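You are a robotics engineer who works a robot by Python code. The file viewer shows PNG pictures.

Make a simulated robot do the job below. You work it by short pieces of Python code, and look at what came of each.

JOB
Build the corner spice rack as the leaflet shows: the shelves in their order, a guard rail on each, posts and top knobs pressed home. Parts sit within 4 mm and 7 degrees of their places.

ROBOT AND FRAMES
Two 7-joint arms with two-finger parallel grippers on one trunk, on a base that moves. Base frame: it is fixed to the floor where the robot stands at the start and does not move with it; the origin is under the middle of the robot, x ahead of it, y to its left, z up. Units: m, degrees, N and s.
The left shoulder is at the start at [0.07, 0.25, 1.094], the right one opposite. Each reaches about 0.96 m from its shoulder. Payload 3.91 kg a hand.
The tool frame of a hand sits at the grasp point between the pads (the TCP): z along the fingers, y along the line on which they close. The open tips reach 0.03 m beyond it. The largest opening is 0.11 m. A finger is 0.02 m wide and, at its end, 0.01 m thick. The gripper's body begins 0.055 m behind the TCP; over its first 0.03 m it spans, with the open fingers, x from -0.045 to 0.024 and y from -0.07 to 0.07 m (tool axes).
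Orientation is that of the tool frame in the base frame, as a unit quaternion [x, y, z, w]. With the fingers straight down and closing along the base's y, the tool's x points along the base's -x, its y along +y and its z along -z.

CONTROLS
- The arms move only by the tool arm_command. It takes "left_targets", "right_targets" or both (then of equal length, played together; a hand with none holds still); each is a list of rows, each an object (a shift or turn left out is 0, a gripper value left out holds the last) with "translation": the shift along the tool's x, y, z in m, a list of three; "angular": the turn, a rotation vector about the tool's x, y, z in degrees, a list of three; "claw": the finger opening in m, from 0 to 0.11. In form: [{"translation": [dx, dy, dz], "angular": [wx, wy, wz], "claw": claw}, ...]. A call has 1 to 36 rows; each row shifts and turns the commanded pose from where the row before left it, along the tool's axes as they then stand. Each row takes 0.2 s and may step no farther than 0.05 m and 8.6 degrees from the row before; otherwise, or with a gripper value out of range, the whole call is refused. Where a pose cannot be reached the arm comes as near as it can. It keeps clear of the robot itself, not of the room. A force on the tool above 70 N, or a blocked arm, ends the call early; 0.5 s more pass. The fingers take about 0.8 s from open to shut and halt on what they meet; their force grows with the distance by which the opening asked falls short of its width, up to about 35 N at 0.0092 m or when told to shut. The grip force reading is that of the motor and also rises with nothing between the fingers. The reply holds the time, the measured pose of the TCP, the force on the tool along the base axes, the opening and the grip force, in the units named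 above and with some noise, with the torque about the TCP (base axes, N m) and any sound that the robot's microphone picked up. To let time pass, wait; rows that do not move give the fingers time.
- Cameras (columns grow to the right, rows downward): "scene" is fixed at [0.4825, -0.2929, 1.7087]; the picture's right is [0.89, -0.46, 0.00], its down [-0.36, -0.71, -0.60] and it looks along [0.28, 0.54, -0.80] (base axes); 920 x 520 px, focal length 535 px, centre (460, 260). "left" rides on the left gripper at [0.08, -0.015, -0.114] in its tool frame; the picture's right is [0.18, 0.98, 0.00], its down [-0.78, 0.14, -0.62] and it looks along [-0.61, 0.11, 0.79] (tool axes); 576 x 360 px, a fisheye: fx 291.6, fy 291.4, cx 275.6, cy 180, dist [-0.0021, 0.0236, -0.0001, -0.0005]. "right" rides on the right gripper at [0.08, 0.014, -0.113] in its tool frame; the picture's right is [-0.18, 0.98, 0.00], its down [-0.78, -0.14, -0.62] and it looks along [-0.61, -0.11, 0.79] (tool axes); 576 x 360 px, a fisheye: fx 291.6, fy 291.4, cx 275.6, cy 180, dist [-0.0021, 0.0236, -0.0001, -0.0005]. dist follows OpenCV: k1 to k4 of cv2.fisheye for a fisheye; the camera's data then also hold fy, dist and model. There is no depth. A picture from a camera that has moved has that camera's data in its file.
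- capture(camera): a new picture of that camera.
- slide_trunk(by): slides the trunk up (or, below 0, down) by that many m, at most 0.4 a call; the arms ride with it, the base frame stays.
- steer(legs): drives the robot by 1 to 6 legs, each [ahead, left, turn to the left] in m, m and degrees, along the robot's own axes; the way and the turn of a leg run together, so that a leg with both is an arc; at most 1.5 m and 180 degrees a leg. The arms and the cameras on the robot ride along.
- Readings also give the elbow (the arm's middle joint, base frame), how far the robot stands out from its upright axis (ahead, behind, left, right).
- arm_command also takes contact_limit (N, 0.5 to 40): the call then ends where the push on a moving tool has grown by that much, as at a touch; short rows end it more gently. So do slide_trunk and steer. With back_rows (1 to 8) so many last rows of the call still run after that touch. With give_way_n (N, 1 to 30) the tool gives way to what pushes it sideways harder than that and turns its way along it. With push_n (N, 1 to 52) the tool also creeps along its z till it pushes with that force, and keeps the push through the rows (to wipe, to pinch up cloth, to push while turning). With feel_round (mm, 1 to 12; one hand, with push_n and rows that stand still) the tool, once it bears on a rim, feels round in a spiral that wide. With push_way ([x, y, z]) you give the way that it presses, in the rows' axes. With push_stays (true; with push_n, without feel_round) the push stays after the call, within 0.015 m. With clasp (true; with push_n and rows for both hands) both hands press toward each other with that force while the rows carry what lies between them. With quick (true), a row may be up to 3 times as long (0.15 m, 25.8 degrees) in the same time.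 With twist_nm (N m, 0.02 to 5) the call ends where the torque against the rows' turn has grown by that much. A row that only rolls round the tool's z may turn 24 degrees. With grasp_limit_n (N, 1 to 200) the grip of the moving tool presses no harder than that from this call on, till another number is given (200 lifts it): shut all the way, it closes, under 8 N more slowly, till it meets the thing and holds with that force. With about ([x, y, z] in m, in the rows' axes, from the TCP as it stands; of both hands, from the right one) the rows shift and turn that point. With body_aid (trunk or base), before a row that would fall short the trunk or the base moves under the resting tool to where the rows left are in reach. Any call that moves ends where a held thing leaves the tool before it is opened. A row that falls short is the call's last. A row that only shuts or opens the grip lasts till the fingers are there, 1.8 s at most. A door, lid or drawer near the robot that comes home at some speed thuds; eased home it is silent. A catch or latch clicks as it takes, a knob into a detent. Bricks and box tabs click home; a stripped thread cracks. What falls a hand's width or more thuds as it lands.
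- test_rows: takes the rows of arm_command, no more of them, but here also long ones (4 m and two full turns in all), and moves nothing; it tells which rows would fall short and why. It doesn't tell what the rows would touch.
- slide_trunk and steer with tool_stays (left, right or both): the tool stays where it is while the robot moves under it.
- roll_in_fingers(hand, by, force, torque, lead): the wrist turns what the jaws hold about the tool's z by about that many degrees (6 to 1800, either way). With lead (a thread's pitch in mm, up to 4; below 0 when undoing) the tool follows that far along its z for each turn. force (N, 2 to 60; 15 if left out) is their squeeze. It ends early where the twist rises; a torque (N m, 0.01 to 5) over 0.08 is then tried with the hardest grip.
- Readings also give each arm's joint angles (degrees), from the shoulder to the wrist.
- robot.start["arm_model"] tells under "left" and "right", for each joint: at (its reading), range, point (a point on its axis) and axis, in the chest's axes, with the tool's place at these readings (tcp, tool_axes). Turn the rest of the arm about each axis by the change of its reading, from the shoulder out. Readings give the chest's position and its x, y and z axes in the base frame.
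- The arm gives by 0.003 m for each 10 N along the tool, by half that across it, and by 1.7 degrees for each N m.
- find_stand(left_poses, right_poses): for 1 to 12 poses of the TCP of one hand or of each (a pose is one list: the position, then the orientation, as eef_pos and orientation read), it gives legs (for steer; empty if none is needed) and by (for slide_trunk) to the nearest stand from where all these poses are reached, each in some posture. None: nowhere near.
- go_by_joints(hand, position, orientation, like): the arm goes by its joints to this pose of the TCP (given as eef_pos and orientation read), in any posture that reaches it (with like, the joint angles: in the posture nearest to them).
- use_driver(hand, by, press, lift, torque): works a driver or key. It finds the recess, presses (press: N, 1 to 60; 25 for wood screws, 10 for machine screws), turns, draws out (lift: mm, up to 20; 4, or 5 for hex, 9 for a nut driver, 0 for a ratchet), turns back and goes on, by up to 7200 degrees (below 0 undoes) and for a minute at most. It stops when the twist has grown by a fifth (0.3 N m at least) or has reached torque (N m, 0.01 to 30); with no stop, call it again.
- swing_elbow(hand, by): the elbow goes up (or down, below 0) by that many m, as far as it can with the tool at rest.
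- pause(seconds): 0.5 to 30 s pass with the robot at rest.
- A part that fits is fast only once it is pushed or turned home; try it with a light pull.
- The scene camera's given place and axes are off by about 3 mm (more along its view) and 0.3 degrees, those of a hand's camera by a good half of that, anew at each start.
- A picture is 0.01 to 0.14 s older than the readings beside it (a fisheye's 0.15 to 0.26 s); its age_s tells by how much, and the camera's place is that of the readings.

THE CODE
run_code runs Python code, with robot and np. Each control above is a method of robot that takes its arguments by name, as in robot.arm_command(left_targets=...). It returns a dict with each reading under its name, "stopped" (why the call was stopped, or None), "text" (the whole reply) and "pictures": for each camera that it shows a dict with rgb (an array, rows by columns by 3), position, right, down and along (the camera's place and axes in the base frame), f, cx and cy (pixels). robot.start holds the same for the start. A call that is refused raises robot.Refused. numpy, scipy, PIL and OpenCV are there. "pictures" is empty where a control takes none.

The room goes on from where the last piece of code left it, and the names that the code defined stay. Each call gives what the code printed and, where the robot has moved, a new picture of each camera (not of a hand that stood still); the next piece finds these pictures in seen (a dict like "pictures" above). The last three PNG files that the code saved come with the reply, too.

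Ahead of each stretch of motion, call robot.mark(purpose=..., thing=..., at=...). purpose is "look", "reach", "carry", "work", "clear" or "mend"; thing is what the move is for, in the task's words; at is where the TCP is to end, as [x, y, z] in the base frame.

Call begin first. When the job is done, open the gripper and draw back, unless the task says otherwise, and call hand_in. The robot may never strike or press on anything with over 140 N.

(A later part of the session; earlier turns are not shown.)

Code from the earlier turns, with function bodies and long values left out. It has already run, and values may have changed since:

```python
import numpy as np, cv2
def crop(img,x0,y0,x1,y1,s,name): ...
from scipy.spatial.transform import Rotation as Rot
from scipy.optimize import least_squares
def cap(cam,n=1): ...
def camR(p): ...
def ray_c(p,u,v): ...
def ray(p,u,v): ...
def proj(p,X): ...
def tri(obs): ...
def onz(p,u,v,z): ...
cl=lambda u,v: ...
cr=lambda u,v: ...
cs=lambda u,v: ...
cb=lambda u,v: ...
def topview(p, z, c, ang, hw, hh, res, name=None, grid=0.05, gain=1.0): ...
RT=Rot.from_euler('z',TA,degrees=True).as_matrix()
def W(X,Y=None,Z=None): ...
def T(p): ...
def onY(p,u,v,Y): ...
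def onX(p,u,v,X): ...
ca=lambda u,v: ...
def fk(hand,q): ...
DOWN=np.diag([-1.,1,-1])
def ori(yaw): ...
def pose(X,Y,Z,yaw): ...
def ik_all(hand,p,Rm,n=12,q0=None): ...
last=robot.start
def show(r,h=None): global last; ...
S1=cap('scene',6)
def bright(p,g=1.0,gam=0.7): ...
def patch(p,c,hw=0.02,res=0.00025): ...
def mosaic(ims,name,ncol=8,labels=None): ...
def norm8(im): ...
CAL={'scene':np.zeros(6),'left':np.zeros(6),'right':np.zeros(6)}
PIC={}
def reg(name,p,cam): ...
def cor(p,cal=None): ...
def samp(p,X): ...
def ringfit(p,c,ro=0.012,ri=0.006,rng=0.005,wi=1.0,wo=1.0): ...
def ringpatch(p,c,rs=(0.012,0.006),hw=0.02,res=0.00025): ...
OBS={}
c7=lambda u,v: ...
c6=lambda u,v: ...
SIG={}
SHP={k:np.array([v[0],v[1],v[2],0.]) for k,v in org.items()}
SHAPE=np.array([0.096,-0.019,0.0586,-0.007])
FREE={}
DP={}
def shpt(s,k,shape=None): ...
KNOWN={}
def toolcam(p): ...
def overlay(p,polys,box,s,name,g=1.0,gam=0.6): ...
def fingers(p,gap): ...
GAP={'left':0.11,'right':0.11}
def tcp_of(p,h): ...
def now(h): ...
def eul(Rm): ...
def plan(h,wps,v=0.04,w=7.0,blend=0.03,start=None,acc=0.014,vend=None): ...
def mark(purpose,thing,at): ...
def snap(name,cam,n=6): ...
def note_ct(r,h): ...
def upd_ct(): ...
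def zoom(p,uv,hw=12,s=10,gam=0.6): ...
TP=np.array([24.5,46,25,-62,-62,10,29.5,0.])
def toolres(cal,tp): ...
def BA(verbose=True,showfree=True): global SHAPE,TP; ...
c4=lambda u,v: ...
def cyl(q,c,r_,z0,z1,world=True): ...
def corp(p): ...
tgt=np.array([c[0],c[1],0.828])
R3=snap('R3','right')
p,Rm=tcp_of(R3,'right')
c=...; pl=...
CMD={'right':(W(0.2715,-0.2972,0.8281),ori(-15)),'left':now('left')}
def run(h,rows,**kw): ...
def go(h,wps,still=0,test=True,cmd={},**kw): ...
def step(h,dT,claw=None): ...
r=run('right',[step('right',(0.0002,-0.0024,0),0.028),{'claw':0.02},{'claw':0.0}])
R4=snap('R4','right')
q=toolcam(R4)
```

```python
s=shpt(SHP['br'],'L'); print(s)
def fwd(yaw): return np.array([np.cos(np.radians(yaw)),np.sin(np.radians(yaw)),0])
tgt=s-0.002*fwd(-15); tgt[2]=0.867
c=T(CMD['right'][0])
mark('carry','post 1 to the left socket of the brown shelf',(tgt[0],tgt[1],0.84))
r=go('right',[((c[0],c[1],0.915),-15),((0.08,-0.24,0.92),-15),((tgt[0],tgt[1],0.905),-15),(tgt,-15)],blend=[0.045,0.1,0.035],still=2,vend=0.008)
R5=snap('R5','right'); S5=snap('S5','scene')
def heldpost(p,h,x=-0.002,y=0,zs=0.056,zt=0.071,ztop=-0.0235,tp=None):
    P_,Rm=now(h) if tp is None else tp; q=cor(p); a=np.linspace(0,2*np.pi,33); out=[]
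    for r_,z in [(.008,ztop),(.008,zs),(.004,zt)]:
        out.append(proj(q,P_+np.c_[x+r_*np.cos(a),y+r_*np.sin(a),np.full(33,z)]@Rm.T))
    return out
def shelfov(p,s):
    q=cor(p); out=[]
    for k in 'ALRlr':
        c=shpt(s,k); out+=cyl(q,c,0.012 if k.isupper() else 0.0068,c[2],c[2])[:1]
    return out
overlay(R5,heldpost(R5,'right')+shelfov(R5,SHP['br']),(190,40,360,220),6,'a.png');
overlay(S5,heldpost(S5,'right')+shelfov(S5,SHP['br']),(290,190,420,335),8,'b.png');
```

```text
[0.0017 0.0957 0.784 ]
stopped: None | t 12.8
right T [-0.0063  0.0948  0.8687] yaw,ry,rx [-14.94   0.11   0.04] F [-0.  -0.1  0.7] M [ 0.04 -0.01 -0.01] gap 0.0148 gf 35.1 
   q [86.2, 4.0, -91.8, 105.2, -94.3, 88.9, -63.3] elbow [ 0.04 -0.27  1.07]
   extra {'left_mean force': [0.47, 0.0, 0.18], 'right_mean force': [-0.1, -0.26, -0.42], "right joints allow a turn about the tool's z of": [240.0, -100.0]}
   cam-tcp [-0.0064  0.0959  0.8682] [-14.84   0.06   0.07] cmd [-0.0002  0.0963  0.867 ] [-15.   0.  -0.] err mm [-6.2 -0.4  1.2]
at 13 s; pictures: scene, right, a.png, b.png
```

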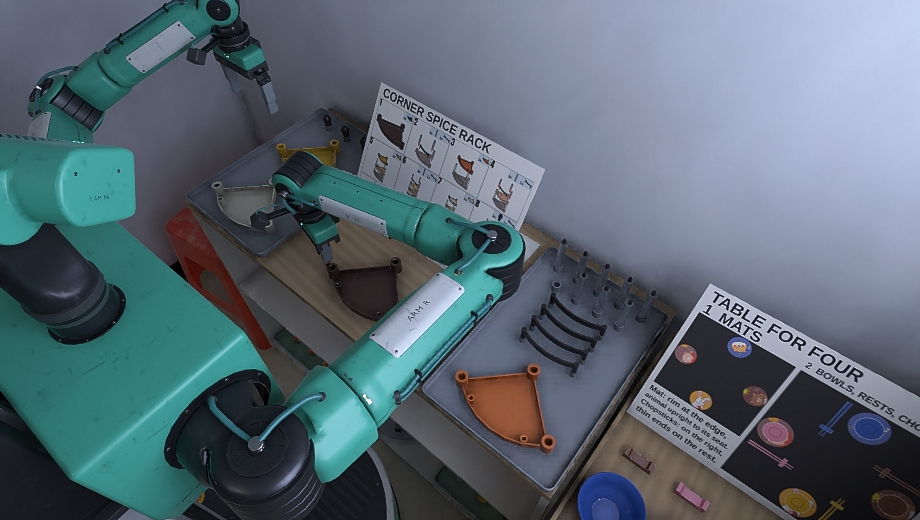

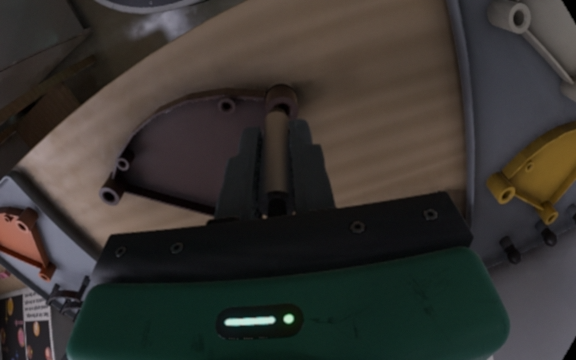

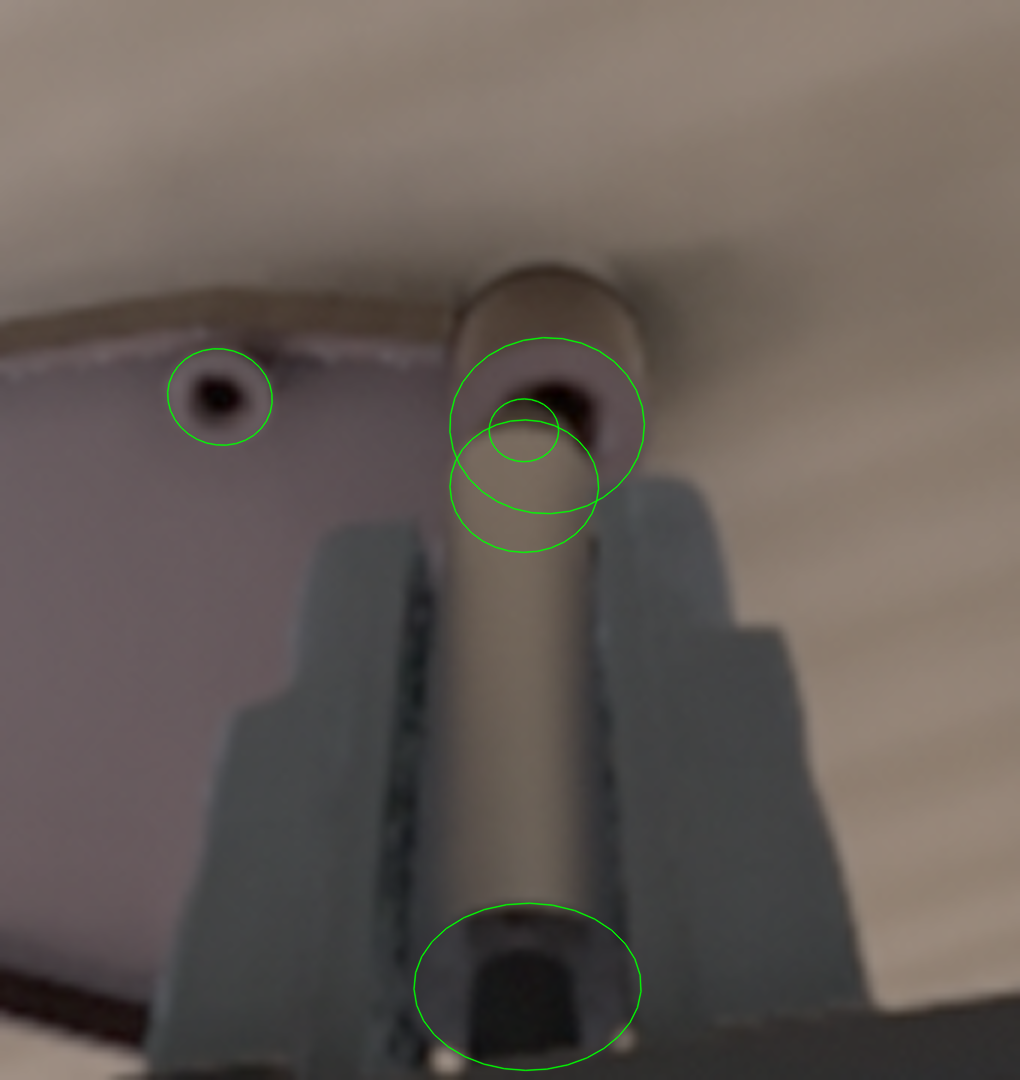

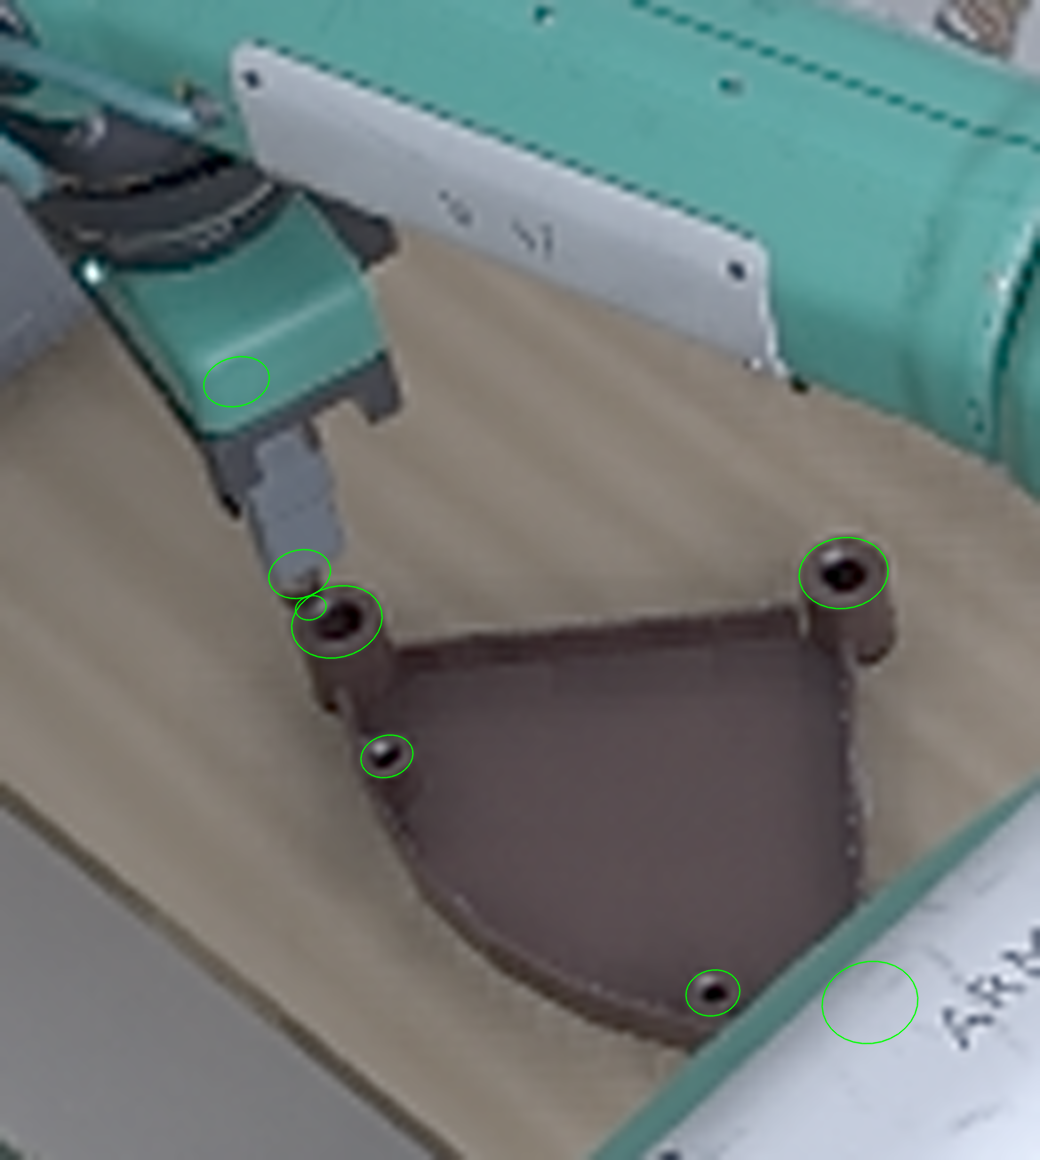

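```python
print(last['chest position'],last['chest axes'],last['robot x, y, heading'])
def addring(pn,sh,keys,rng=0.003,name='c.png'):
    p=cor(PIC[pn]); ims=[]
    for k in keys:
        c=shpt(SHP[sh],k); rs=(0.012,0.006) if k.isupper() else (0.0068,0.0035)
        c2=ringfit(p,c,*rs,rng=rng); OBS[(pn,sh+k)]=proj(p,W(c2)); ims.append(ringpatch(p,c2,rs)); print(pn,sh+k,c2,np.round((c2-c)*1e3,1))
    if name: mosaic(ims,name,8,list(keys))
addring('R5','br','Rlr'); addring('R5','wh','R',name=None); addring('R5','ye','RA',name=None)
r=run('right',[step('right',(0.003,0.0002,-0.003)),step('right',(0.003,0.0002,-0.004)),step('right',(0,0,-0.002)),{},{}])
print(last['chest position'],last['chest axes'],last['robot x, y, heading'])
R6=snap('R6','right'); S6=snap('S6','scene')
overlay(R6,heldpost(R6,'right')+shelfov(R6,SHP['br']),(190,40,360,220),6,'a.png');
a=overlay(S6,heldpost(S6,'right')+shelfov(S6,SHP['br']),(310,235,355,290),14,None); b=overlay(S6,[],(310,235,355,290),14,None); mosaic([a,b],'b.png')
```

```text
[0.2062, 0.156, 1.0944] [[0.9109, 0.4125, -0.0038], [-0.4125, 0.9109, -0.0019], [0.0027, 0.0033, 1.0]] [0.2021, 0.1535, 24.3]
R5 brR [ 0.0048 -0.098   0.784 ] [ 0.9 -2.1  0. ]
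R5 brl [-0.0172  0.0583  0.776 ] [ 0.1 -0.3  0. ]
R5 brr [-0.015  -0.0607  0.776 ] [ 0.9 -1.7  0. ]
R5 whR [-0.0062  0.3031  0.787 ] [-0.1  3.   0. ]
R5 yeR [0.1865 0.2912 0.7871] [3.1 3.7 0. ]
R5 yeA [0.2843 0.3884 0.7871] [5.1 5.3 0. ]
stopped: None | t 13.9
right T [-0.      0.0946  0.8588] yaw,ry,rx [-14.94   0.11   0.04] F [ 0.2 -0.4 -1.3] M [-0.04  0.02  0.03] gap 0.0148 gf 34.5 
   q [85.5, 4.1, -92.5, 104.1, -95.2, 88.2, -64.5] elbow [ 0.05 -0.27  1.06]
   extra {'left_mean force': [0.35, 0.7, 0.09], 'right_mean force': [-0.11, -0.29, 0.13], "right joints allow a turn about the tool's z of": [240.0, -100.0]}
   cam-tcp [0.0011 0.0936 0.859 ] [-14.96   0.01  -0.07] cmd [0.0058 0.0967 0.858 ] [-15.   0.  -0.] err mm [-4.7 -3.1  1. ]
[0.2062, 0.156, 1.0944] [[0.911, 0.4124, -0.0038], [-0.4124, 0.911, -0.0019], [0.0027, 0.0033, 1.0]] [0.2021, 0.1535, 24.3]
at 14 s; pictures: scene, right, c.png, a.png, b.png
```

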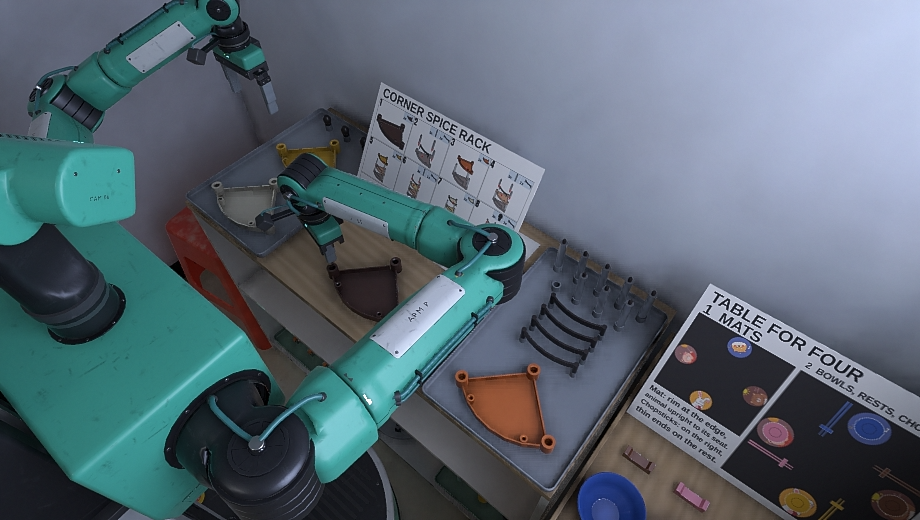

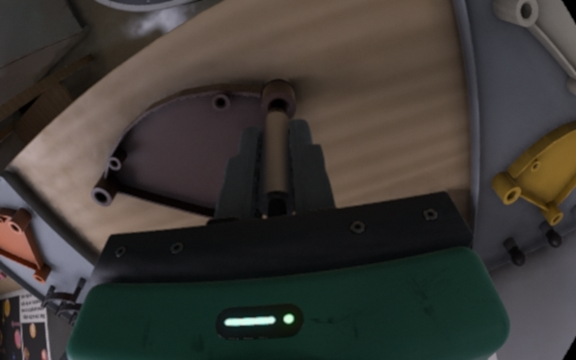

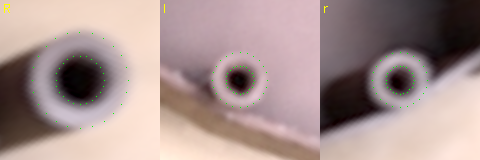

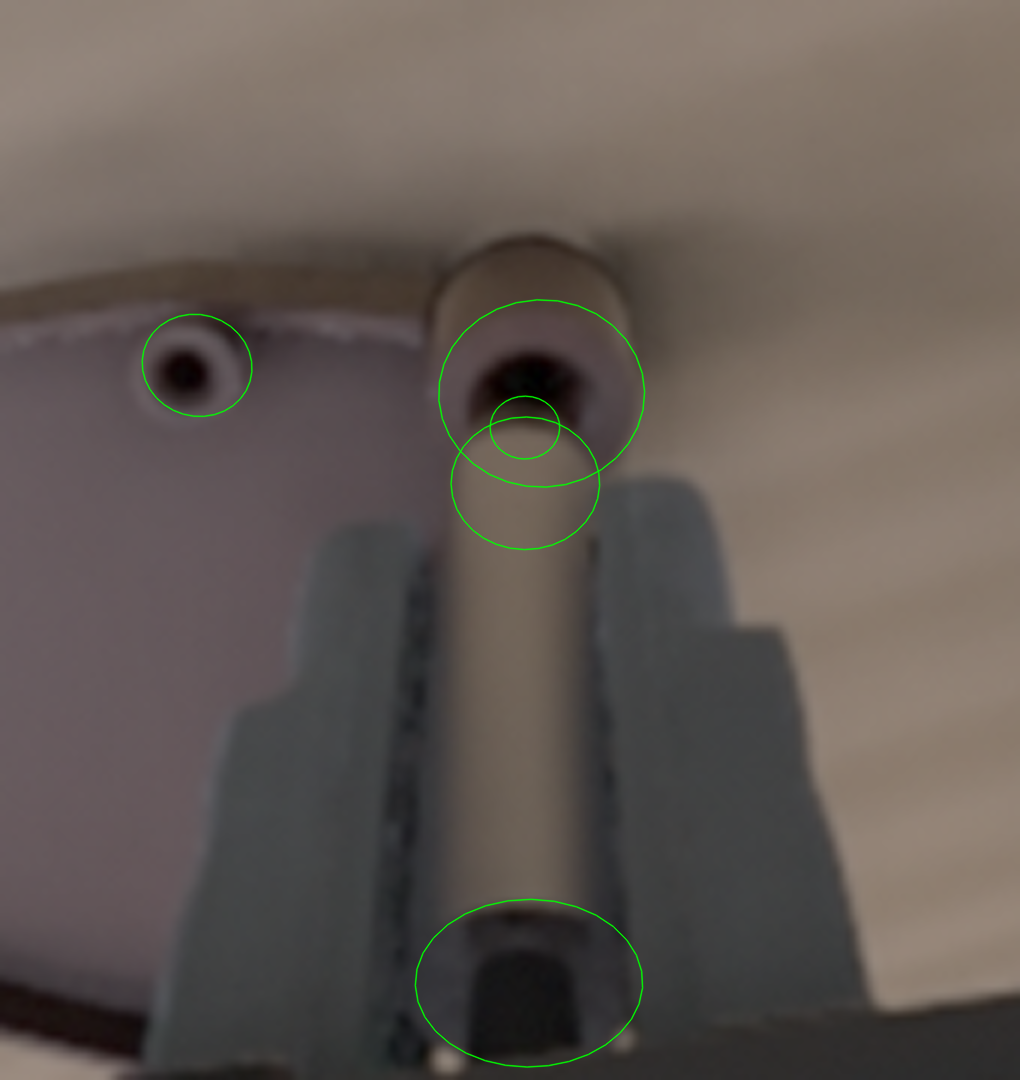

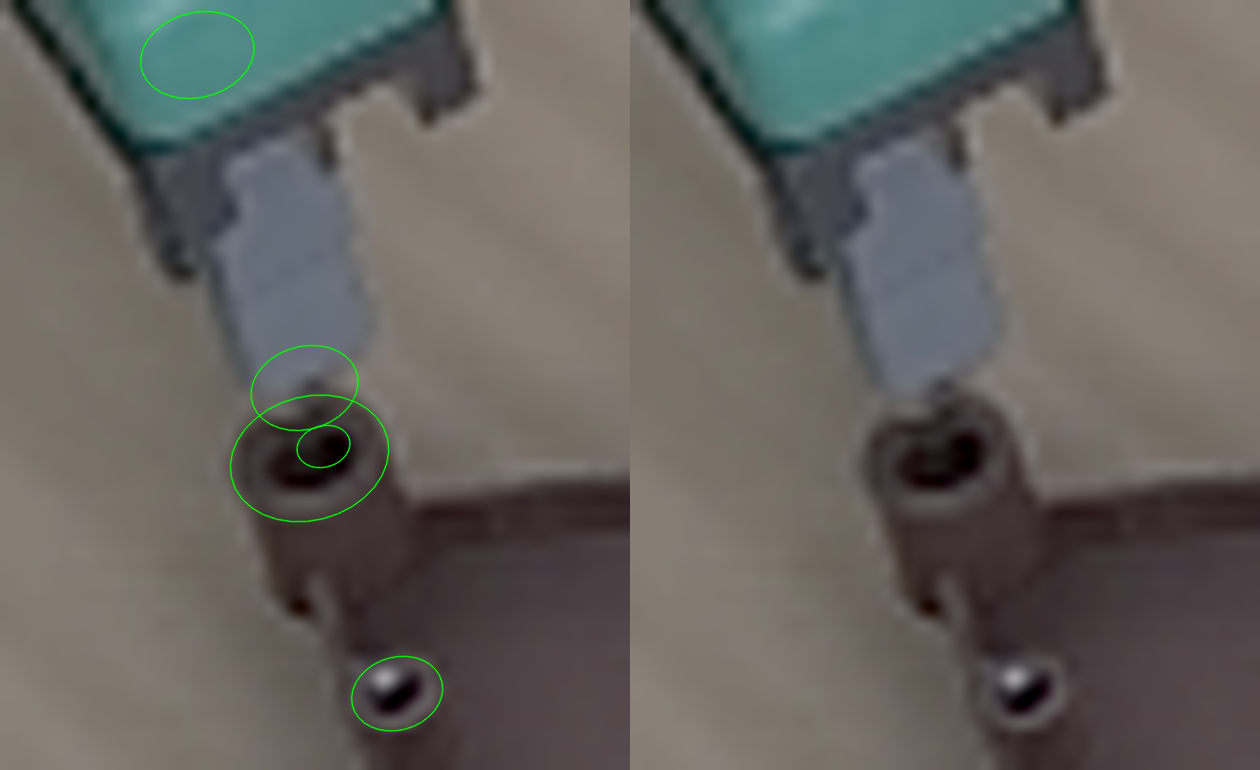

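```python
def e2R(e): return RT@Rot.from_euler('zyx',e,degrees=True).as_matrix()@DOWN
RD={'R0':(np.array(robot.start['right_eef_pos']),Rot.from_quat(robot.start['right_orientation']).as_matrix()),
'L0':(np.array(robot.start['left_eef_pos']),Rot.from_quat(robot.start['left_orientation']).as_matrix()),
'L1':(W(0.1221,0.407,1.0264),e2R([.49,.27,-.18])),'R1':(W(0.1536,-0.0254,1.0444),e2R([.37,.14,-.09])),
'R2':(W(0.2691,-0.3035,0.9097),e2R([-14.94,-.04,.11])),'R3':(W(0.2694,-0.2978,0.8288),e2R([-14.94,-.04,.11])),'R4':(W(0.2699,-0.3003,0.8297),e2R([-14.94,.07,.15])),
'R5':(W(-0.0063,0.0948,0.8687),e2R([-14.94,.11,.04])),'R6':(W(0,0.0946,0.8588),e2R([-14.94,.11,.04]))}
addring('R6','br','Rlr',0.004,None); addring('R6','wh','R',0.007,None); addring('R6','ye','RA',0.008,None); addring('R5','ye','RA',0.008,None)
import inspect
SDP=[1.5,1.5,1.5,.15,.15,.15]
def BA(verbose=True,showfree=True):
    global SHAPE,TP
    sk=sorted({k[:2] for _,k in OBS if k[:2] in SHP and len(k)==3}); fk_=sorted({k for _,k in OBS if not(k[:2] in SHP and len(k)==3)})
    pk=sorted({p for p,_ in OBS if PIC[p]['cam']!='scene'})
    for k in fk_:
        if k not in FREE: FREE[k]=np.array(KNOWN[k][0]) if k in KNOWN else T(tri([(cor(PIC[p]),uv) for (p,kk),uv in OBS.items() if kk==k])[0])
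    cams=['scene','left','right']; sc4=np.array([1e3,1e3,1e3,1])
    x0=np.concatenate([CAL[c] for c in cams]+[SHAPE*1e3]+[SHP[k]*sc4 for k in sk]+[FREE[k]*1e3 for k in fk_]+[DP.get(p,np.zeros(6)) for p in pk]+[TP])
    byp={}
    for (p,k),uv in OBS.items(): byp.setdefault(p,[]).append((k,uv))
    def un(x):
        cal={c:x[6*i:6*i+6] for i,c in enumerate(cams)}; shape=x[18:22]/1e3; i=22
        sh={k:x[i+4*j:i+4*j+4]/sc4 for j,k in enumerate(sk)}; i+=4*len(sk)
        fr={k:x[i+3*j:i+3*j+3]/1e3 for j,k in enumerate(fk_)}; i+=3*len(fk_)
        dp={k:x[i+6*j:i+6*j+6] for j,k in enumerate(pk)}
        return cal,shape,sh,fr,dp
    def f(x,rep=False):
        cal,shape,sh,fr,dp=un(x); res=[]; out={}
        pt=lambda k: fr[k] if k in fr else shpt(sh[k[:2]],k[2],shape)
        for p,l in byp.items():
            q=cor(PIC[p],cal[PIC[p]['cam']]+dp.get(p,0))
            e=proj(q,W(np.array([pt(k) for k,_ in l])))-np.array([uv for _,uv in l])
            out[p]=dict(zip([k for k,_ in l],e))
            res.append((e/np.array([SIG.get((p,k),0.4 if k in fr else 0.2) for k,_ in l])[:,None]).ravel())
        if rep: return out
        res.append(cal['scene']/[3,3,5,.3,.3,.3])
        for c in cams[1:]: res.append(cal[c]/[2,2,3,.25,.25,.25])
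        for p in pk: res.append(dp[p]/SDP)
        for k,(v,s) in KNOWN.items(): res.append((pt(k)-v)/s)
        res.append(toolres(cal,x[-8:]))
        return np.concatenate(res)
    s=least_squares(f,x0,loss='soft_l1',f_scale=2,x_scale='jac',max_nfev=25)
    cal,shape,sh,fr,dp=un(s.x); CAL.update(cal); SHAPE=shape; SHP.update(sh); FREE.update(fr); DP.update(dp); TP=s.x[-8:]
    sd=un(np.sqrt(np.diag(np.linalg.inv(s.jac.T@s.jac))))
    if verbose:
        for c in cams: print(c,np.round(CAL[c],2),'+-',np.round(sd[0][c],2))
        print('shape',SHAPE,'tp',np.round(TP,1),'toolres',np.round(np.sqrt(np.mean(toolres(cal,TP)**2)),2))
        for k in sk: print(k,SHP[k],'+-',sd[2][k])
        if showfree:
            for k in fk_: print(k,FREE[k],'+-',sd[3][k])
        for p,o in f(s.x,True).items():
            print(p,'rms %.2f'%np.sqrt(np.mean(np.array(list(o.values()))**2)),{k:np.round(e,1).tolist() for k,e in o.items() if np.abs(e).max()>0.6},np.round(DP.get(p,0),2))
BA()
for n in DP:
    p=PIC[n]; h=p['cam']; a,Ra=tcp_of(cor(p,DP[n]),h); b,Rb=tcp_of(p,h)
    print(n,'vis',T(a),np.round(eul(Ra),2),'cam-vis',np.round((T(b)-T(a))*1e3,1),np.round(eul(Rb)-eul(Ra),2),'read-vis',np.round((T(RD[n][0])-T(a))*1e3,1),np.round(eul(RD[n][1])-eul(Ra),2))
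print(last['left_eef_pos'],now('left')[0])
```

```text
R6 brR [ 0.0051 -0.1004  0.784 ] [ 1.2 -4.5  0. ]
R6 brl [-0.0167  0.0564  0.776 ] [ 0.6 -2.1  0. ]
R6 brr [-0.0149 -0.0629  0.776 ] [ 1.  -3.9  0. ]
R6 whR [-0.0056  0.3005  0.787 ] [0.5 0.3 0. ]
R6 yeR [0.1865 0.2884 0.7871] [3.2 1.  0. ]
R6 yeA [0.2839 0.3851 0.7871] [4.7 2.  0. ]
R5 yeR [0.1864 0.2912 0.7871] [3.1 3.7 0. ]
R5 yeA [0.2843 0.3884 0.7871] [5.1 5.3 0. ]
scene [ 0.76  0.11 -0.85 -0.18 -0.05 -0.08] +- [1.82 1.84 2.2  0.09 0.09 0.09]
left [ 2.84  2.15  3.64  0.01 -0.16 -0.06] +- [0.24 0.53 1.   0.12 0.1  0.09]
right [-0.11  0.11 -1.28  0.25 -0.07  0.11] +- [0.23 0.53 1.02 0.12 0.09 0.08]
shape [ 0.0956 -0.0193  0.0587 -0.008 ] tp [ 23.9  45.4  24.9 -64.4 -64.4   9.6  30.1   0.9] toolres 0.55
br [0.0023 0.0002 0.7851 0.8381] +- [0.0008 0.0007 0.0014 0.0981]
or [-0.0216 -0.3734  0.7892 -0.3345] +- [0.001  0.0011 0.0015 0.119 ]
wh [-0.0063  0.3955  0.7885 -0.644 ] +- [0.001  0.0011 0.0015 0.1105]
ye [ 0.1816  0.3833  0.7889 -0.0139] +- [0.0011 0.0011 0.0015 0.1036]
pb1 [ 0.3172 -0.3245  0.8576] +- [0.0015 0.0012 0.0017]
pb2 [ 0.316  -0.3749  0.8593] +- [0.0015 0.0014 0.0018]
pb3 [ 0.316  -0.4246  0.8581] +- [0.0015 0.0015 0.0017]
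pb4 [ 0.3157 -0.4744  0.8585] +- [0.0016 0.0016 0.0018]
pf0 [ 0.2703 -0.299   0.8583] +- [0.0013 0.0011 0.0017]
pf1 [ 0.2704 -0.3495  0.8577] +- [0.0013 0.0013 0.0017]
pf2 [ 0.2697 -0.3994  0.8582] +- [0.0013 0.0014 0.0016]
pf3 [ 0.2697 -0.4497  0.8583] +- [0.0013 0.0015 0.0016]
S1 rms 0.10 {} 0
L0 rms 0.09 {} [ 0.11  0.16 -0.18 -0.03 -0.12 -0.03]
R0 rms 0.11 {} [-0.12 -0.05  0.74 -0.08  0.01 -0.03]
L1 rms 0.11 {} [-0.48  0.38 -2.65  0.07 -0.05  0.07]
R1 rms 0.15 {} [-1.06 -0.19 -1.31 -0.02 -0.06 -0.05]
S0 rms 0.13 {} 0
R2 rms 0.09 {} [ 1.66 -0.09  0.34 -0.01  0.07  0.  ]
R5 rms 0.12 {} [ 0.   -0.21  1.47  0.06 -0.17  0.01]
R6 rms 0.07 {} [ 0.92 -0.73  0.51  0.17 -0.    0.  ]
L0 vis [-0.001   0.086   1.0281] [-23.96   0.08  -0.15] cam-vis [-0.   0.2 -0.3] [0.05 0.   0.12] read-vis [0.3 0.2 0.3] [-0.04 -0.03  0.05]
L1 vis [0.1211 0.4064 1.0292] [ 0.32  0.27 -0.24] cam-vis [ 1.3  0.8 -2.2] [ 0.08 -0.07  0.01] read-vis [ 1.   0.6 -2.8] [ 0.17 -0.    0.06]
R0 vis [-0.1506 -0.3212  1.0447] [-23.94   0.01  -0.11] cam-vis [-0.4  0.4  0.5] [-0.02  0.06  0.06] read-vis [0.1 0.3 1.3] [-0.17  0.04  0.  ]
R1 vis [ 0.152  -0.0265  1.0458] [ 0.38  0.1  -0.17] cam-vis [ 1.1  1.  -1. ] [-0.    0.01  0.08] read-vis [ 1.6  1.1 -1.4] [-0.01  0.04  0.08]
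R2 vis [ 0.2698 -0.3021  0.9094] [-15.01   0.08   0.15] cam-vis [-0.9 -1.6  0.3] [-0.04  0.03 -0.04] read-vis [-0.7 -1.4  0.3] [ 0.07 -0.12 -0.04]
R5 vis [-0.0062  0.0955  0.8667] [-14.95   0.19  -0.01] cam-vis [-0.4  0.6  1.4] [ 0.11 -0.11  0.09] read-vis [-0.1 -0.7  2. ] [ 0.01 -0.08  0.05]
R6 vis [0.0009 0.0946 0.8579] [-14.96   0.16  -0.  ] cam-vis [ 0.2 -1.1  1.1] [ 0.   -0.15 -0.07] read-vis [-0.9 -0.   0.9] [ 0.02 -0.05  0.04]
[0.5305, 0.7623, 1.0293] [0.5317 0.7645 1.029 ]
at 14 s; pictures: none, as the robot has not moved
```

```python
S6=snap('S6','scene',16); S1b=S1
def diffim(a,b,box,s,g=6):
    x0,y0,x1,y1=box; A=a['f32'][y0:y1,x0:x1]; B=b['f32'][y0:y1,x0:x1]
    k=np.median(A/np.maximum(B,1)); d=np.abs(A-k*B)
    return cv2.resize(np.clip(d*g,0,255).astype(np.uint8),None,fx=s,fy=s,interpolation=cv2.INTER_CUBIC)
tp=tcp_of(cor(R6,DP['R6']),'right'); box=(320,250,348,280)
mosaic([overlay(S6,heldpost(S6,'right',x=-0.0023,tp=tp)+shelfov(S6,SHP['br']),box,16,None),overlay(S6,[],box,16,None,g=2),overlay(S1,[],box,16,None,g=2),diffim(S6,S1,box,16,12),overlay(S5,[],box,16,None,g=2),
 overlay(S5,heldpost(S5,'right',x=-0.0023,tp=tcp_of(cor(R5,DP['R5']),'right')),box,16,None,g=2)],'a.png',3)
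q=toolcam(R6); box=(250,85,305,220)
mosaic([overlay(R6,cyl(q,(x,0),0.008,zt,zb,False)+cyl(q,(x,0),0.004,zt,zt,False),box,8,None,g=2) for x,zt,zb in [(0,-0.0265,0.0505),(-0.0023,-0.0235,0.056)]]+[overlay(R6,[],box,8,None,g=2)],'b.png')
```

```text
at 14 s; pictures: a.png, b.png
```

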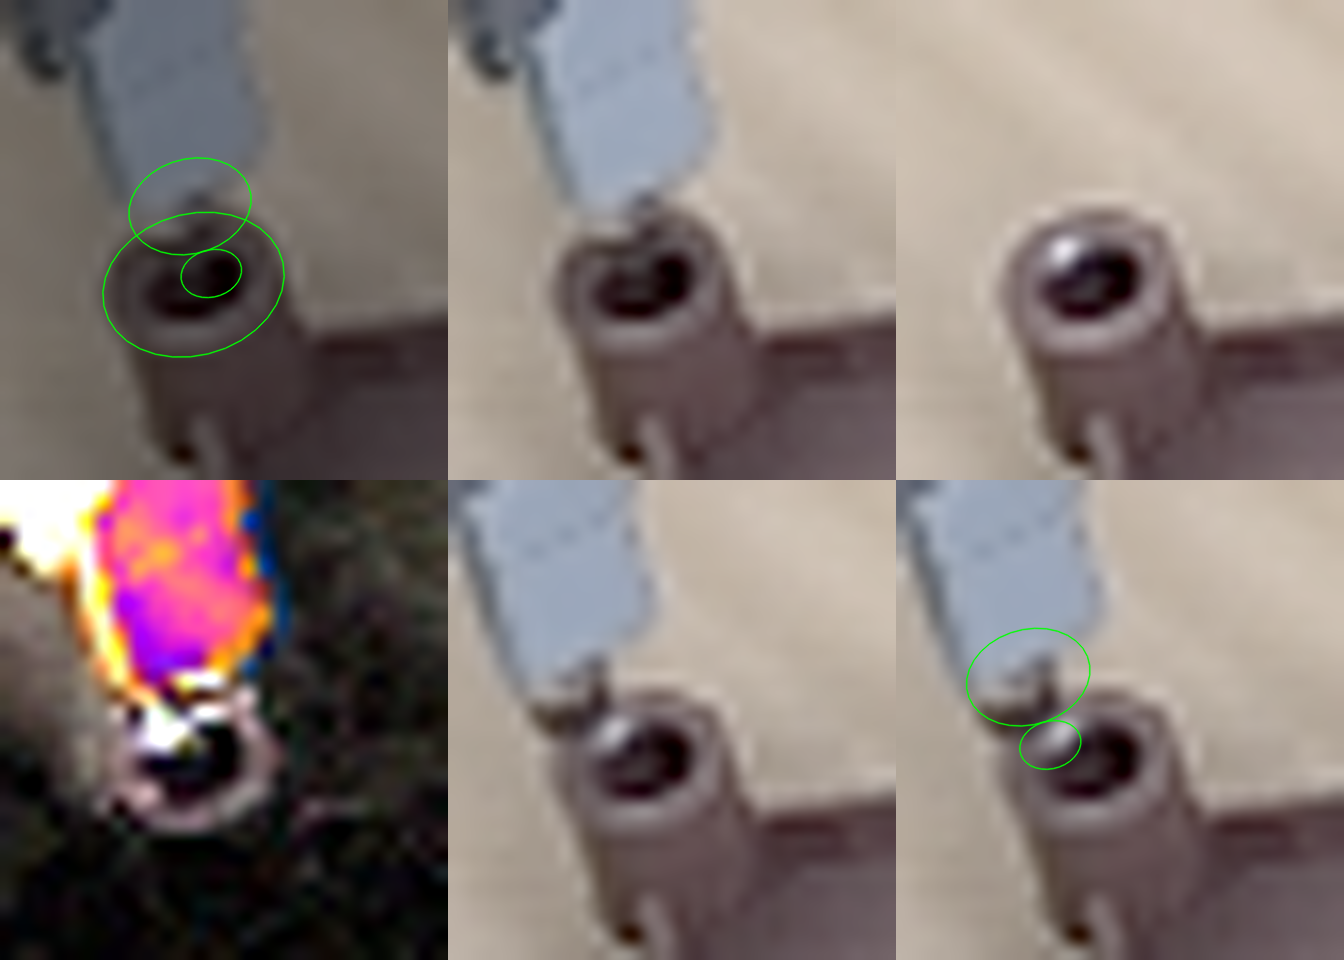

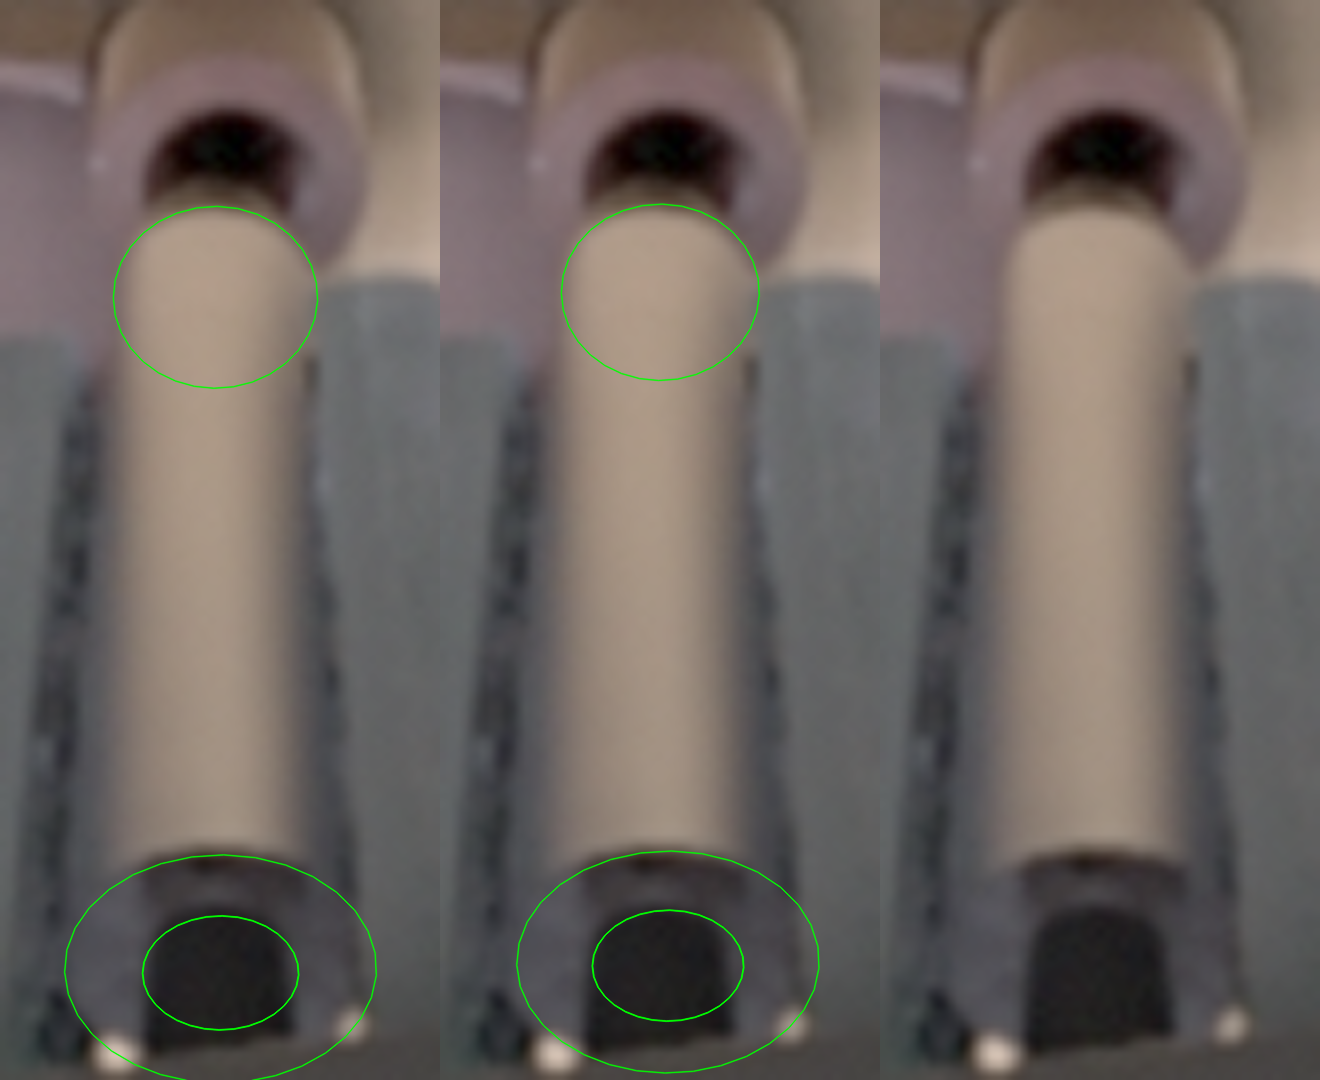

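```python
mark('carry','post 1 into the left socket',(0.0002,0.0956,0.838))
r=run('right',[step('right',(-0.0006,0.001,-0.003))]+[step('right',(0,0,-0.003))]*8,contact_limit=5)
print(r['text'])
R7=snap('R7','right'); S7=snap('S7','scene',10)
box=(320,250,348,280)
mosaic([overlay(S7,shelfov(S7,SHP['br']),box,16,None,g=2),overlay(S7,[],box,16,None,g=2)],'a.png')
overlay(R7,[],(200,60,350,220),6,'b.png',g=2);
```

```text
stopped: stopped in row 9 (right hand): the force on the tool changed by as much as was asked; the commanded pose now lies on the row's line, as far along as the tool got | t 16.3
right T [0.0016 0.0961 0.8354] yaw,ry,rx [-14.94   0.11   0.04] F [ 1.   0.5 -0.2] M [ 0.01 -0.   -0.01] gap 0.0148 gf 35.1 
   q [83.9, 3.8, -94.2, 103.3, -97.2, 86.8, -64.7] elbow [ 0.05 -0.27  1.05]
   extra {"right joints allow a turn about the tool's z of": [240.0, -100.0], 'heard': 'snap', 'stopped in row 9 (right hand)': "the force on the tool changed by as much as was asked; the commanded pose now lies on the row's line, as far along as the tool got"}
   cam-tcp [0.0011 0.0967 0.837 ] [-14.9   -0.09   0.06] cmd [0.0052 0.0977 0.831 ] [-15.   0.  -0.] err mm [-4.1 -1.   6. ]
clock: 16.3
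left_eef_pos: [0.5304, 0.7624, 1.0292]
left_orientation: [-0.212, 0.977, -0.001, -0.001]
left_ft_force: [-0.5, -0.4, -0.4]
left_ft_torque: [0.01, 0.04, 0.01]
left_finger_gap: 0.1097
left_gripper_force: 0.1
left_joint angles: [77.5, 63.2, -54.1, 101.2, 89.0, -115.2, 36.1]
left_elbow: [0.1966, 0.8063, 1.0662]
right_eef_pos: [0.5474, 0.4315, 0.8354]
right_orientation: [-0.079, 0.997, 0.0, -0.001]
right_ft_force: [0.7, 0.9, -0.2]
right_ft_torque: [0.01, 0.0, -0.01]
right_finger_gap: 0.0148
right_gripper_force: 35.1
right_joint angles: [83.9, 3.8, -94.2, 103.3, -97.2, 86.8, -64.7]
right_elbow: [0.7378, 0.1124, 1.0507]
right joints allow a turn about the tool's z of: [240.0, -100.0]
trunk travel left (down, up): [-0.53, 0.41]
robot x, y, heading: [0.2021, 0.1536, 24.3]
stands out: [0.607, 0.29, 0.684, 0.318]
chest position: [0.2062, 0.156, 1.0943]
chest axes: [[0.911, 0.4125, -0.0038], [-0.4125, 0.911, -0.0018], [0.0027, 0.0032, 1.0]]
heard: snap
stopped in row 9 (right hand): the force on the tool changed by as much as was asked; the commanded pose now lies on the row's line, as far along as the tool got
at 16 s; pictures: scene, right, a.png, b.png
```

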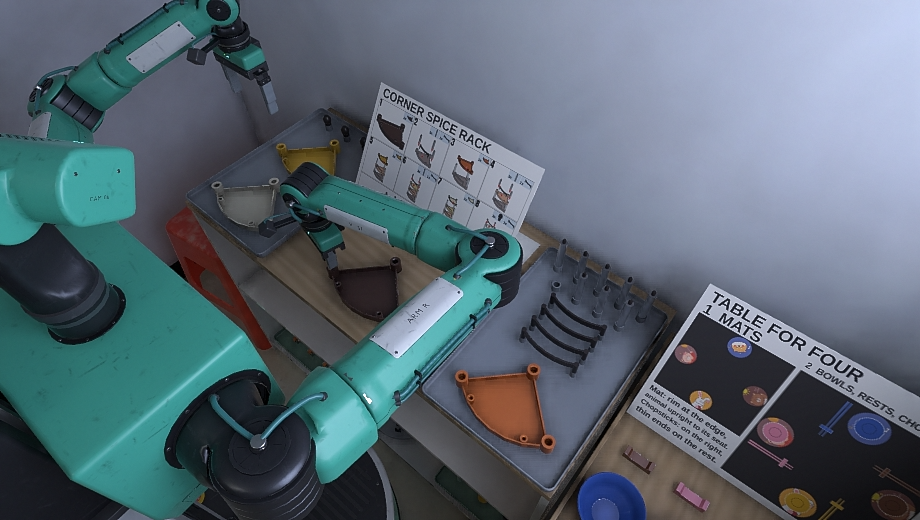

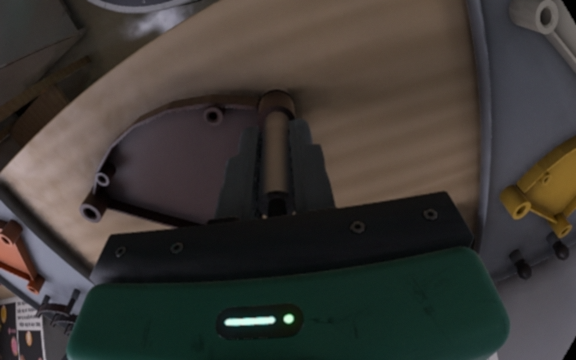

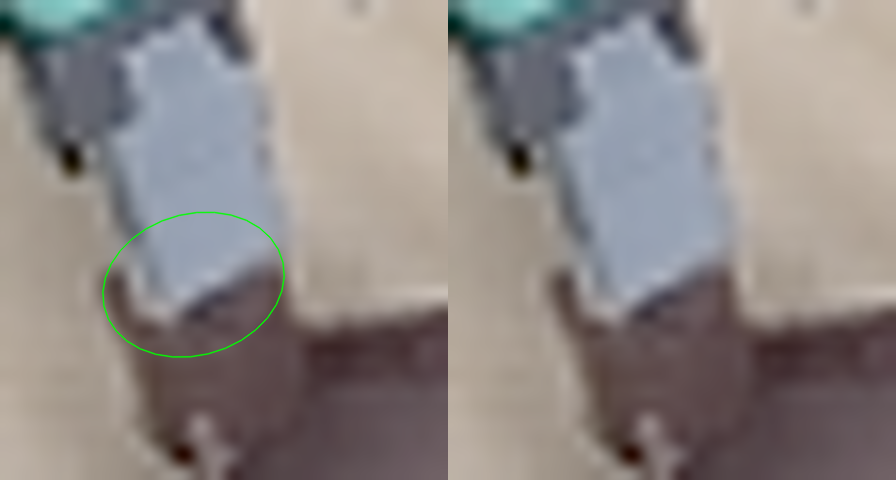

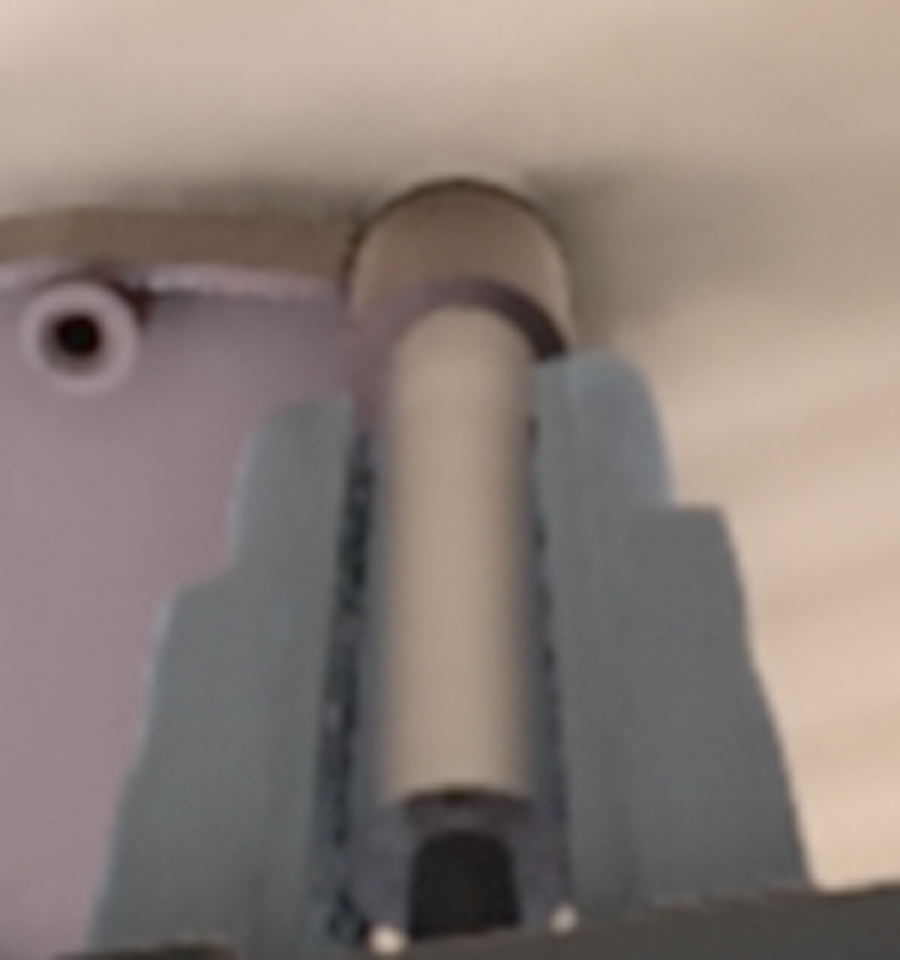

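```python
ERR={'right':np.array([-0.0045,-0.0018,0.0008]),'left':np.zeros(3)}
def meas(h):
    p,Rm=now(h); return (T(p)+T(last[h+'_eef_pos']))/2
def sync_z(h,dz=0.0):
    c=T(CMD[h][0]); c[2]=meas(h)[2]-ERR[h][2]+dz; CMD[h]=(W(c),CMD[h][1])
sync_z('right')
mark('work','press post 1 home and try it with a light pull',meas('right'))
r=run('right',[step('right',(0,0,-0.003)),step('right',(0,0,-0.003)),{},{}])
R8=snap('R8','right')
r=run('right',[step('right',(0,0,0.005)),step('right',(0,0,0.004)),{},{}])
R9=snap('R9','right')
mosaic([overlay(p,[],(195,80,315,220),4,None,g=2) for p in (R7,R8,R9)],'a.png')
```

```text
stopped: None | t 17.2
right T [0.0017 0.0962 0.8353] yaw,ry,rx [-14.94   0.11   0.04] F [-1.4 -0.8 15.3] M [-0.09  0.07  0.  ] gap 0.0148 gf 34.8 
   q [83.9, 3.8, -94.3, 103.1, -97.1, 86.8, -64.9] elbow [ 0.05 -0.27  1.05]
   extra {'left_mean force': [-0.02, 0.3, -0.41], 'right_mean force': [0.05, -1.43, 14.85], "right joints allow a turn about the tool's z of": [240.0, -100.0]}
   cam-tcp [0.0011 0.0966 0.8368] [-14.9   -0.05   0.03] cmd [0.0052 0.0977 0.8294] [-15.   0.  -0.] err mm [-4.  -1.   7.4]
stopped: None | t 18.8
right T [0.0013 0.0966 0.8384] yaw,ry,rx [-14.94   0.    -0.  ] F [-0.8  0.4 -1.2] M [ 0.13 -0.    0.01] gap 0.0148 gf 35.0 
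   q [84.1, 3.9, -94.1, 103.4, -97.0, 86.9, -64.7] elbow [ 0.04 -0.27  1.05]
   extra {'left_mean force': [0.12, -0.03, 0.05], 'right_mean force': [-0.02, -0.11, -1.35], "right joints allow a turn about the tool's z of": [240.0, -100.0]}
   cam-tcp [0.0017 0.0966 0.8379] [-15.    -0.     0.01] cmd [0.0052 0.0977 0.8384] [-15.   0.  -0.] err mm [-3.4 -1.1 -0.5]
at 19 s; pictures: scene, a.png
```

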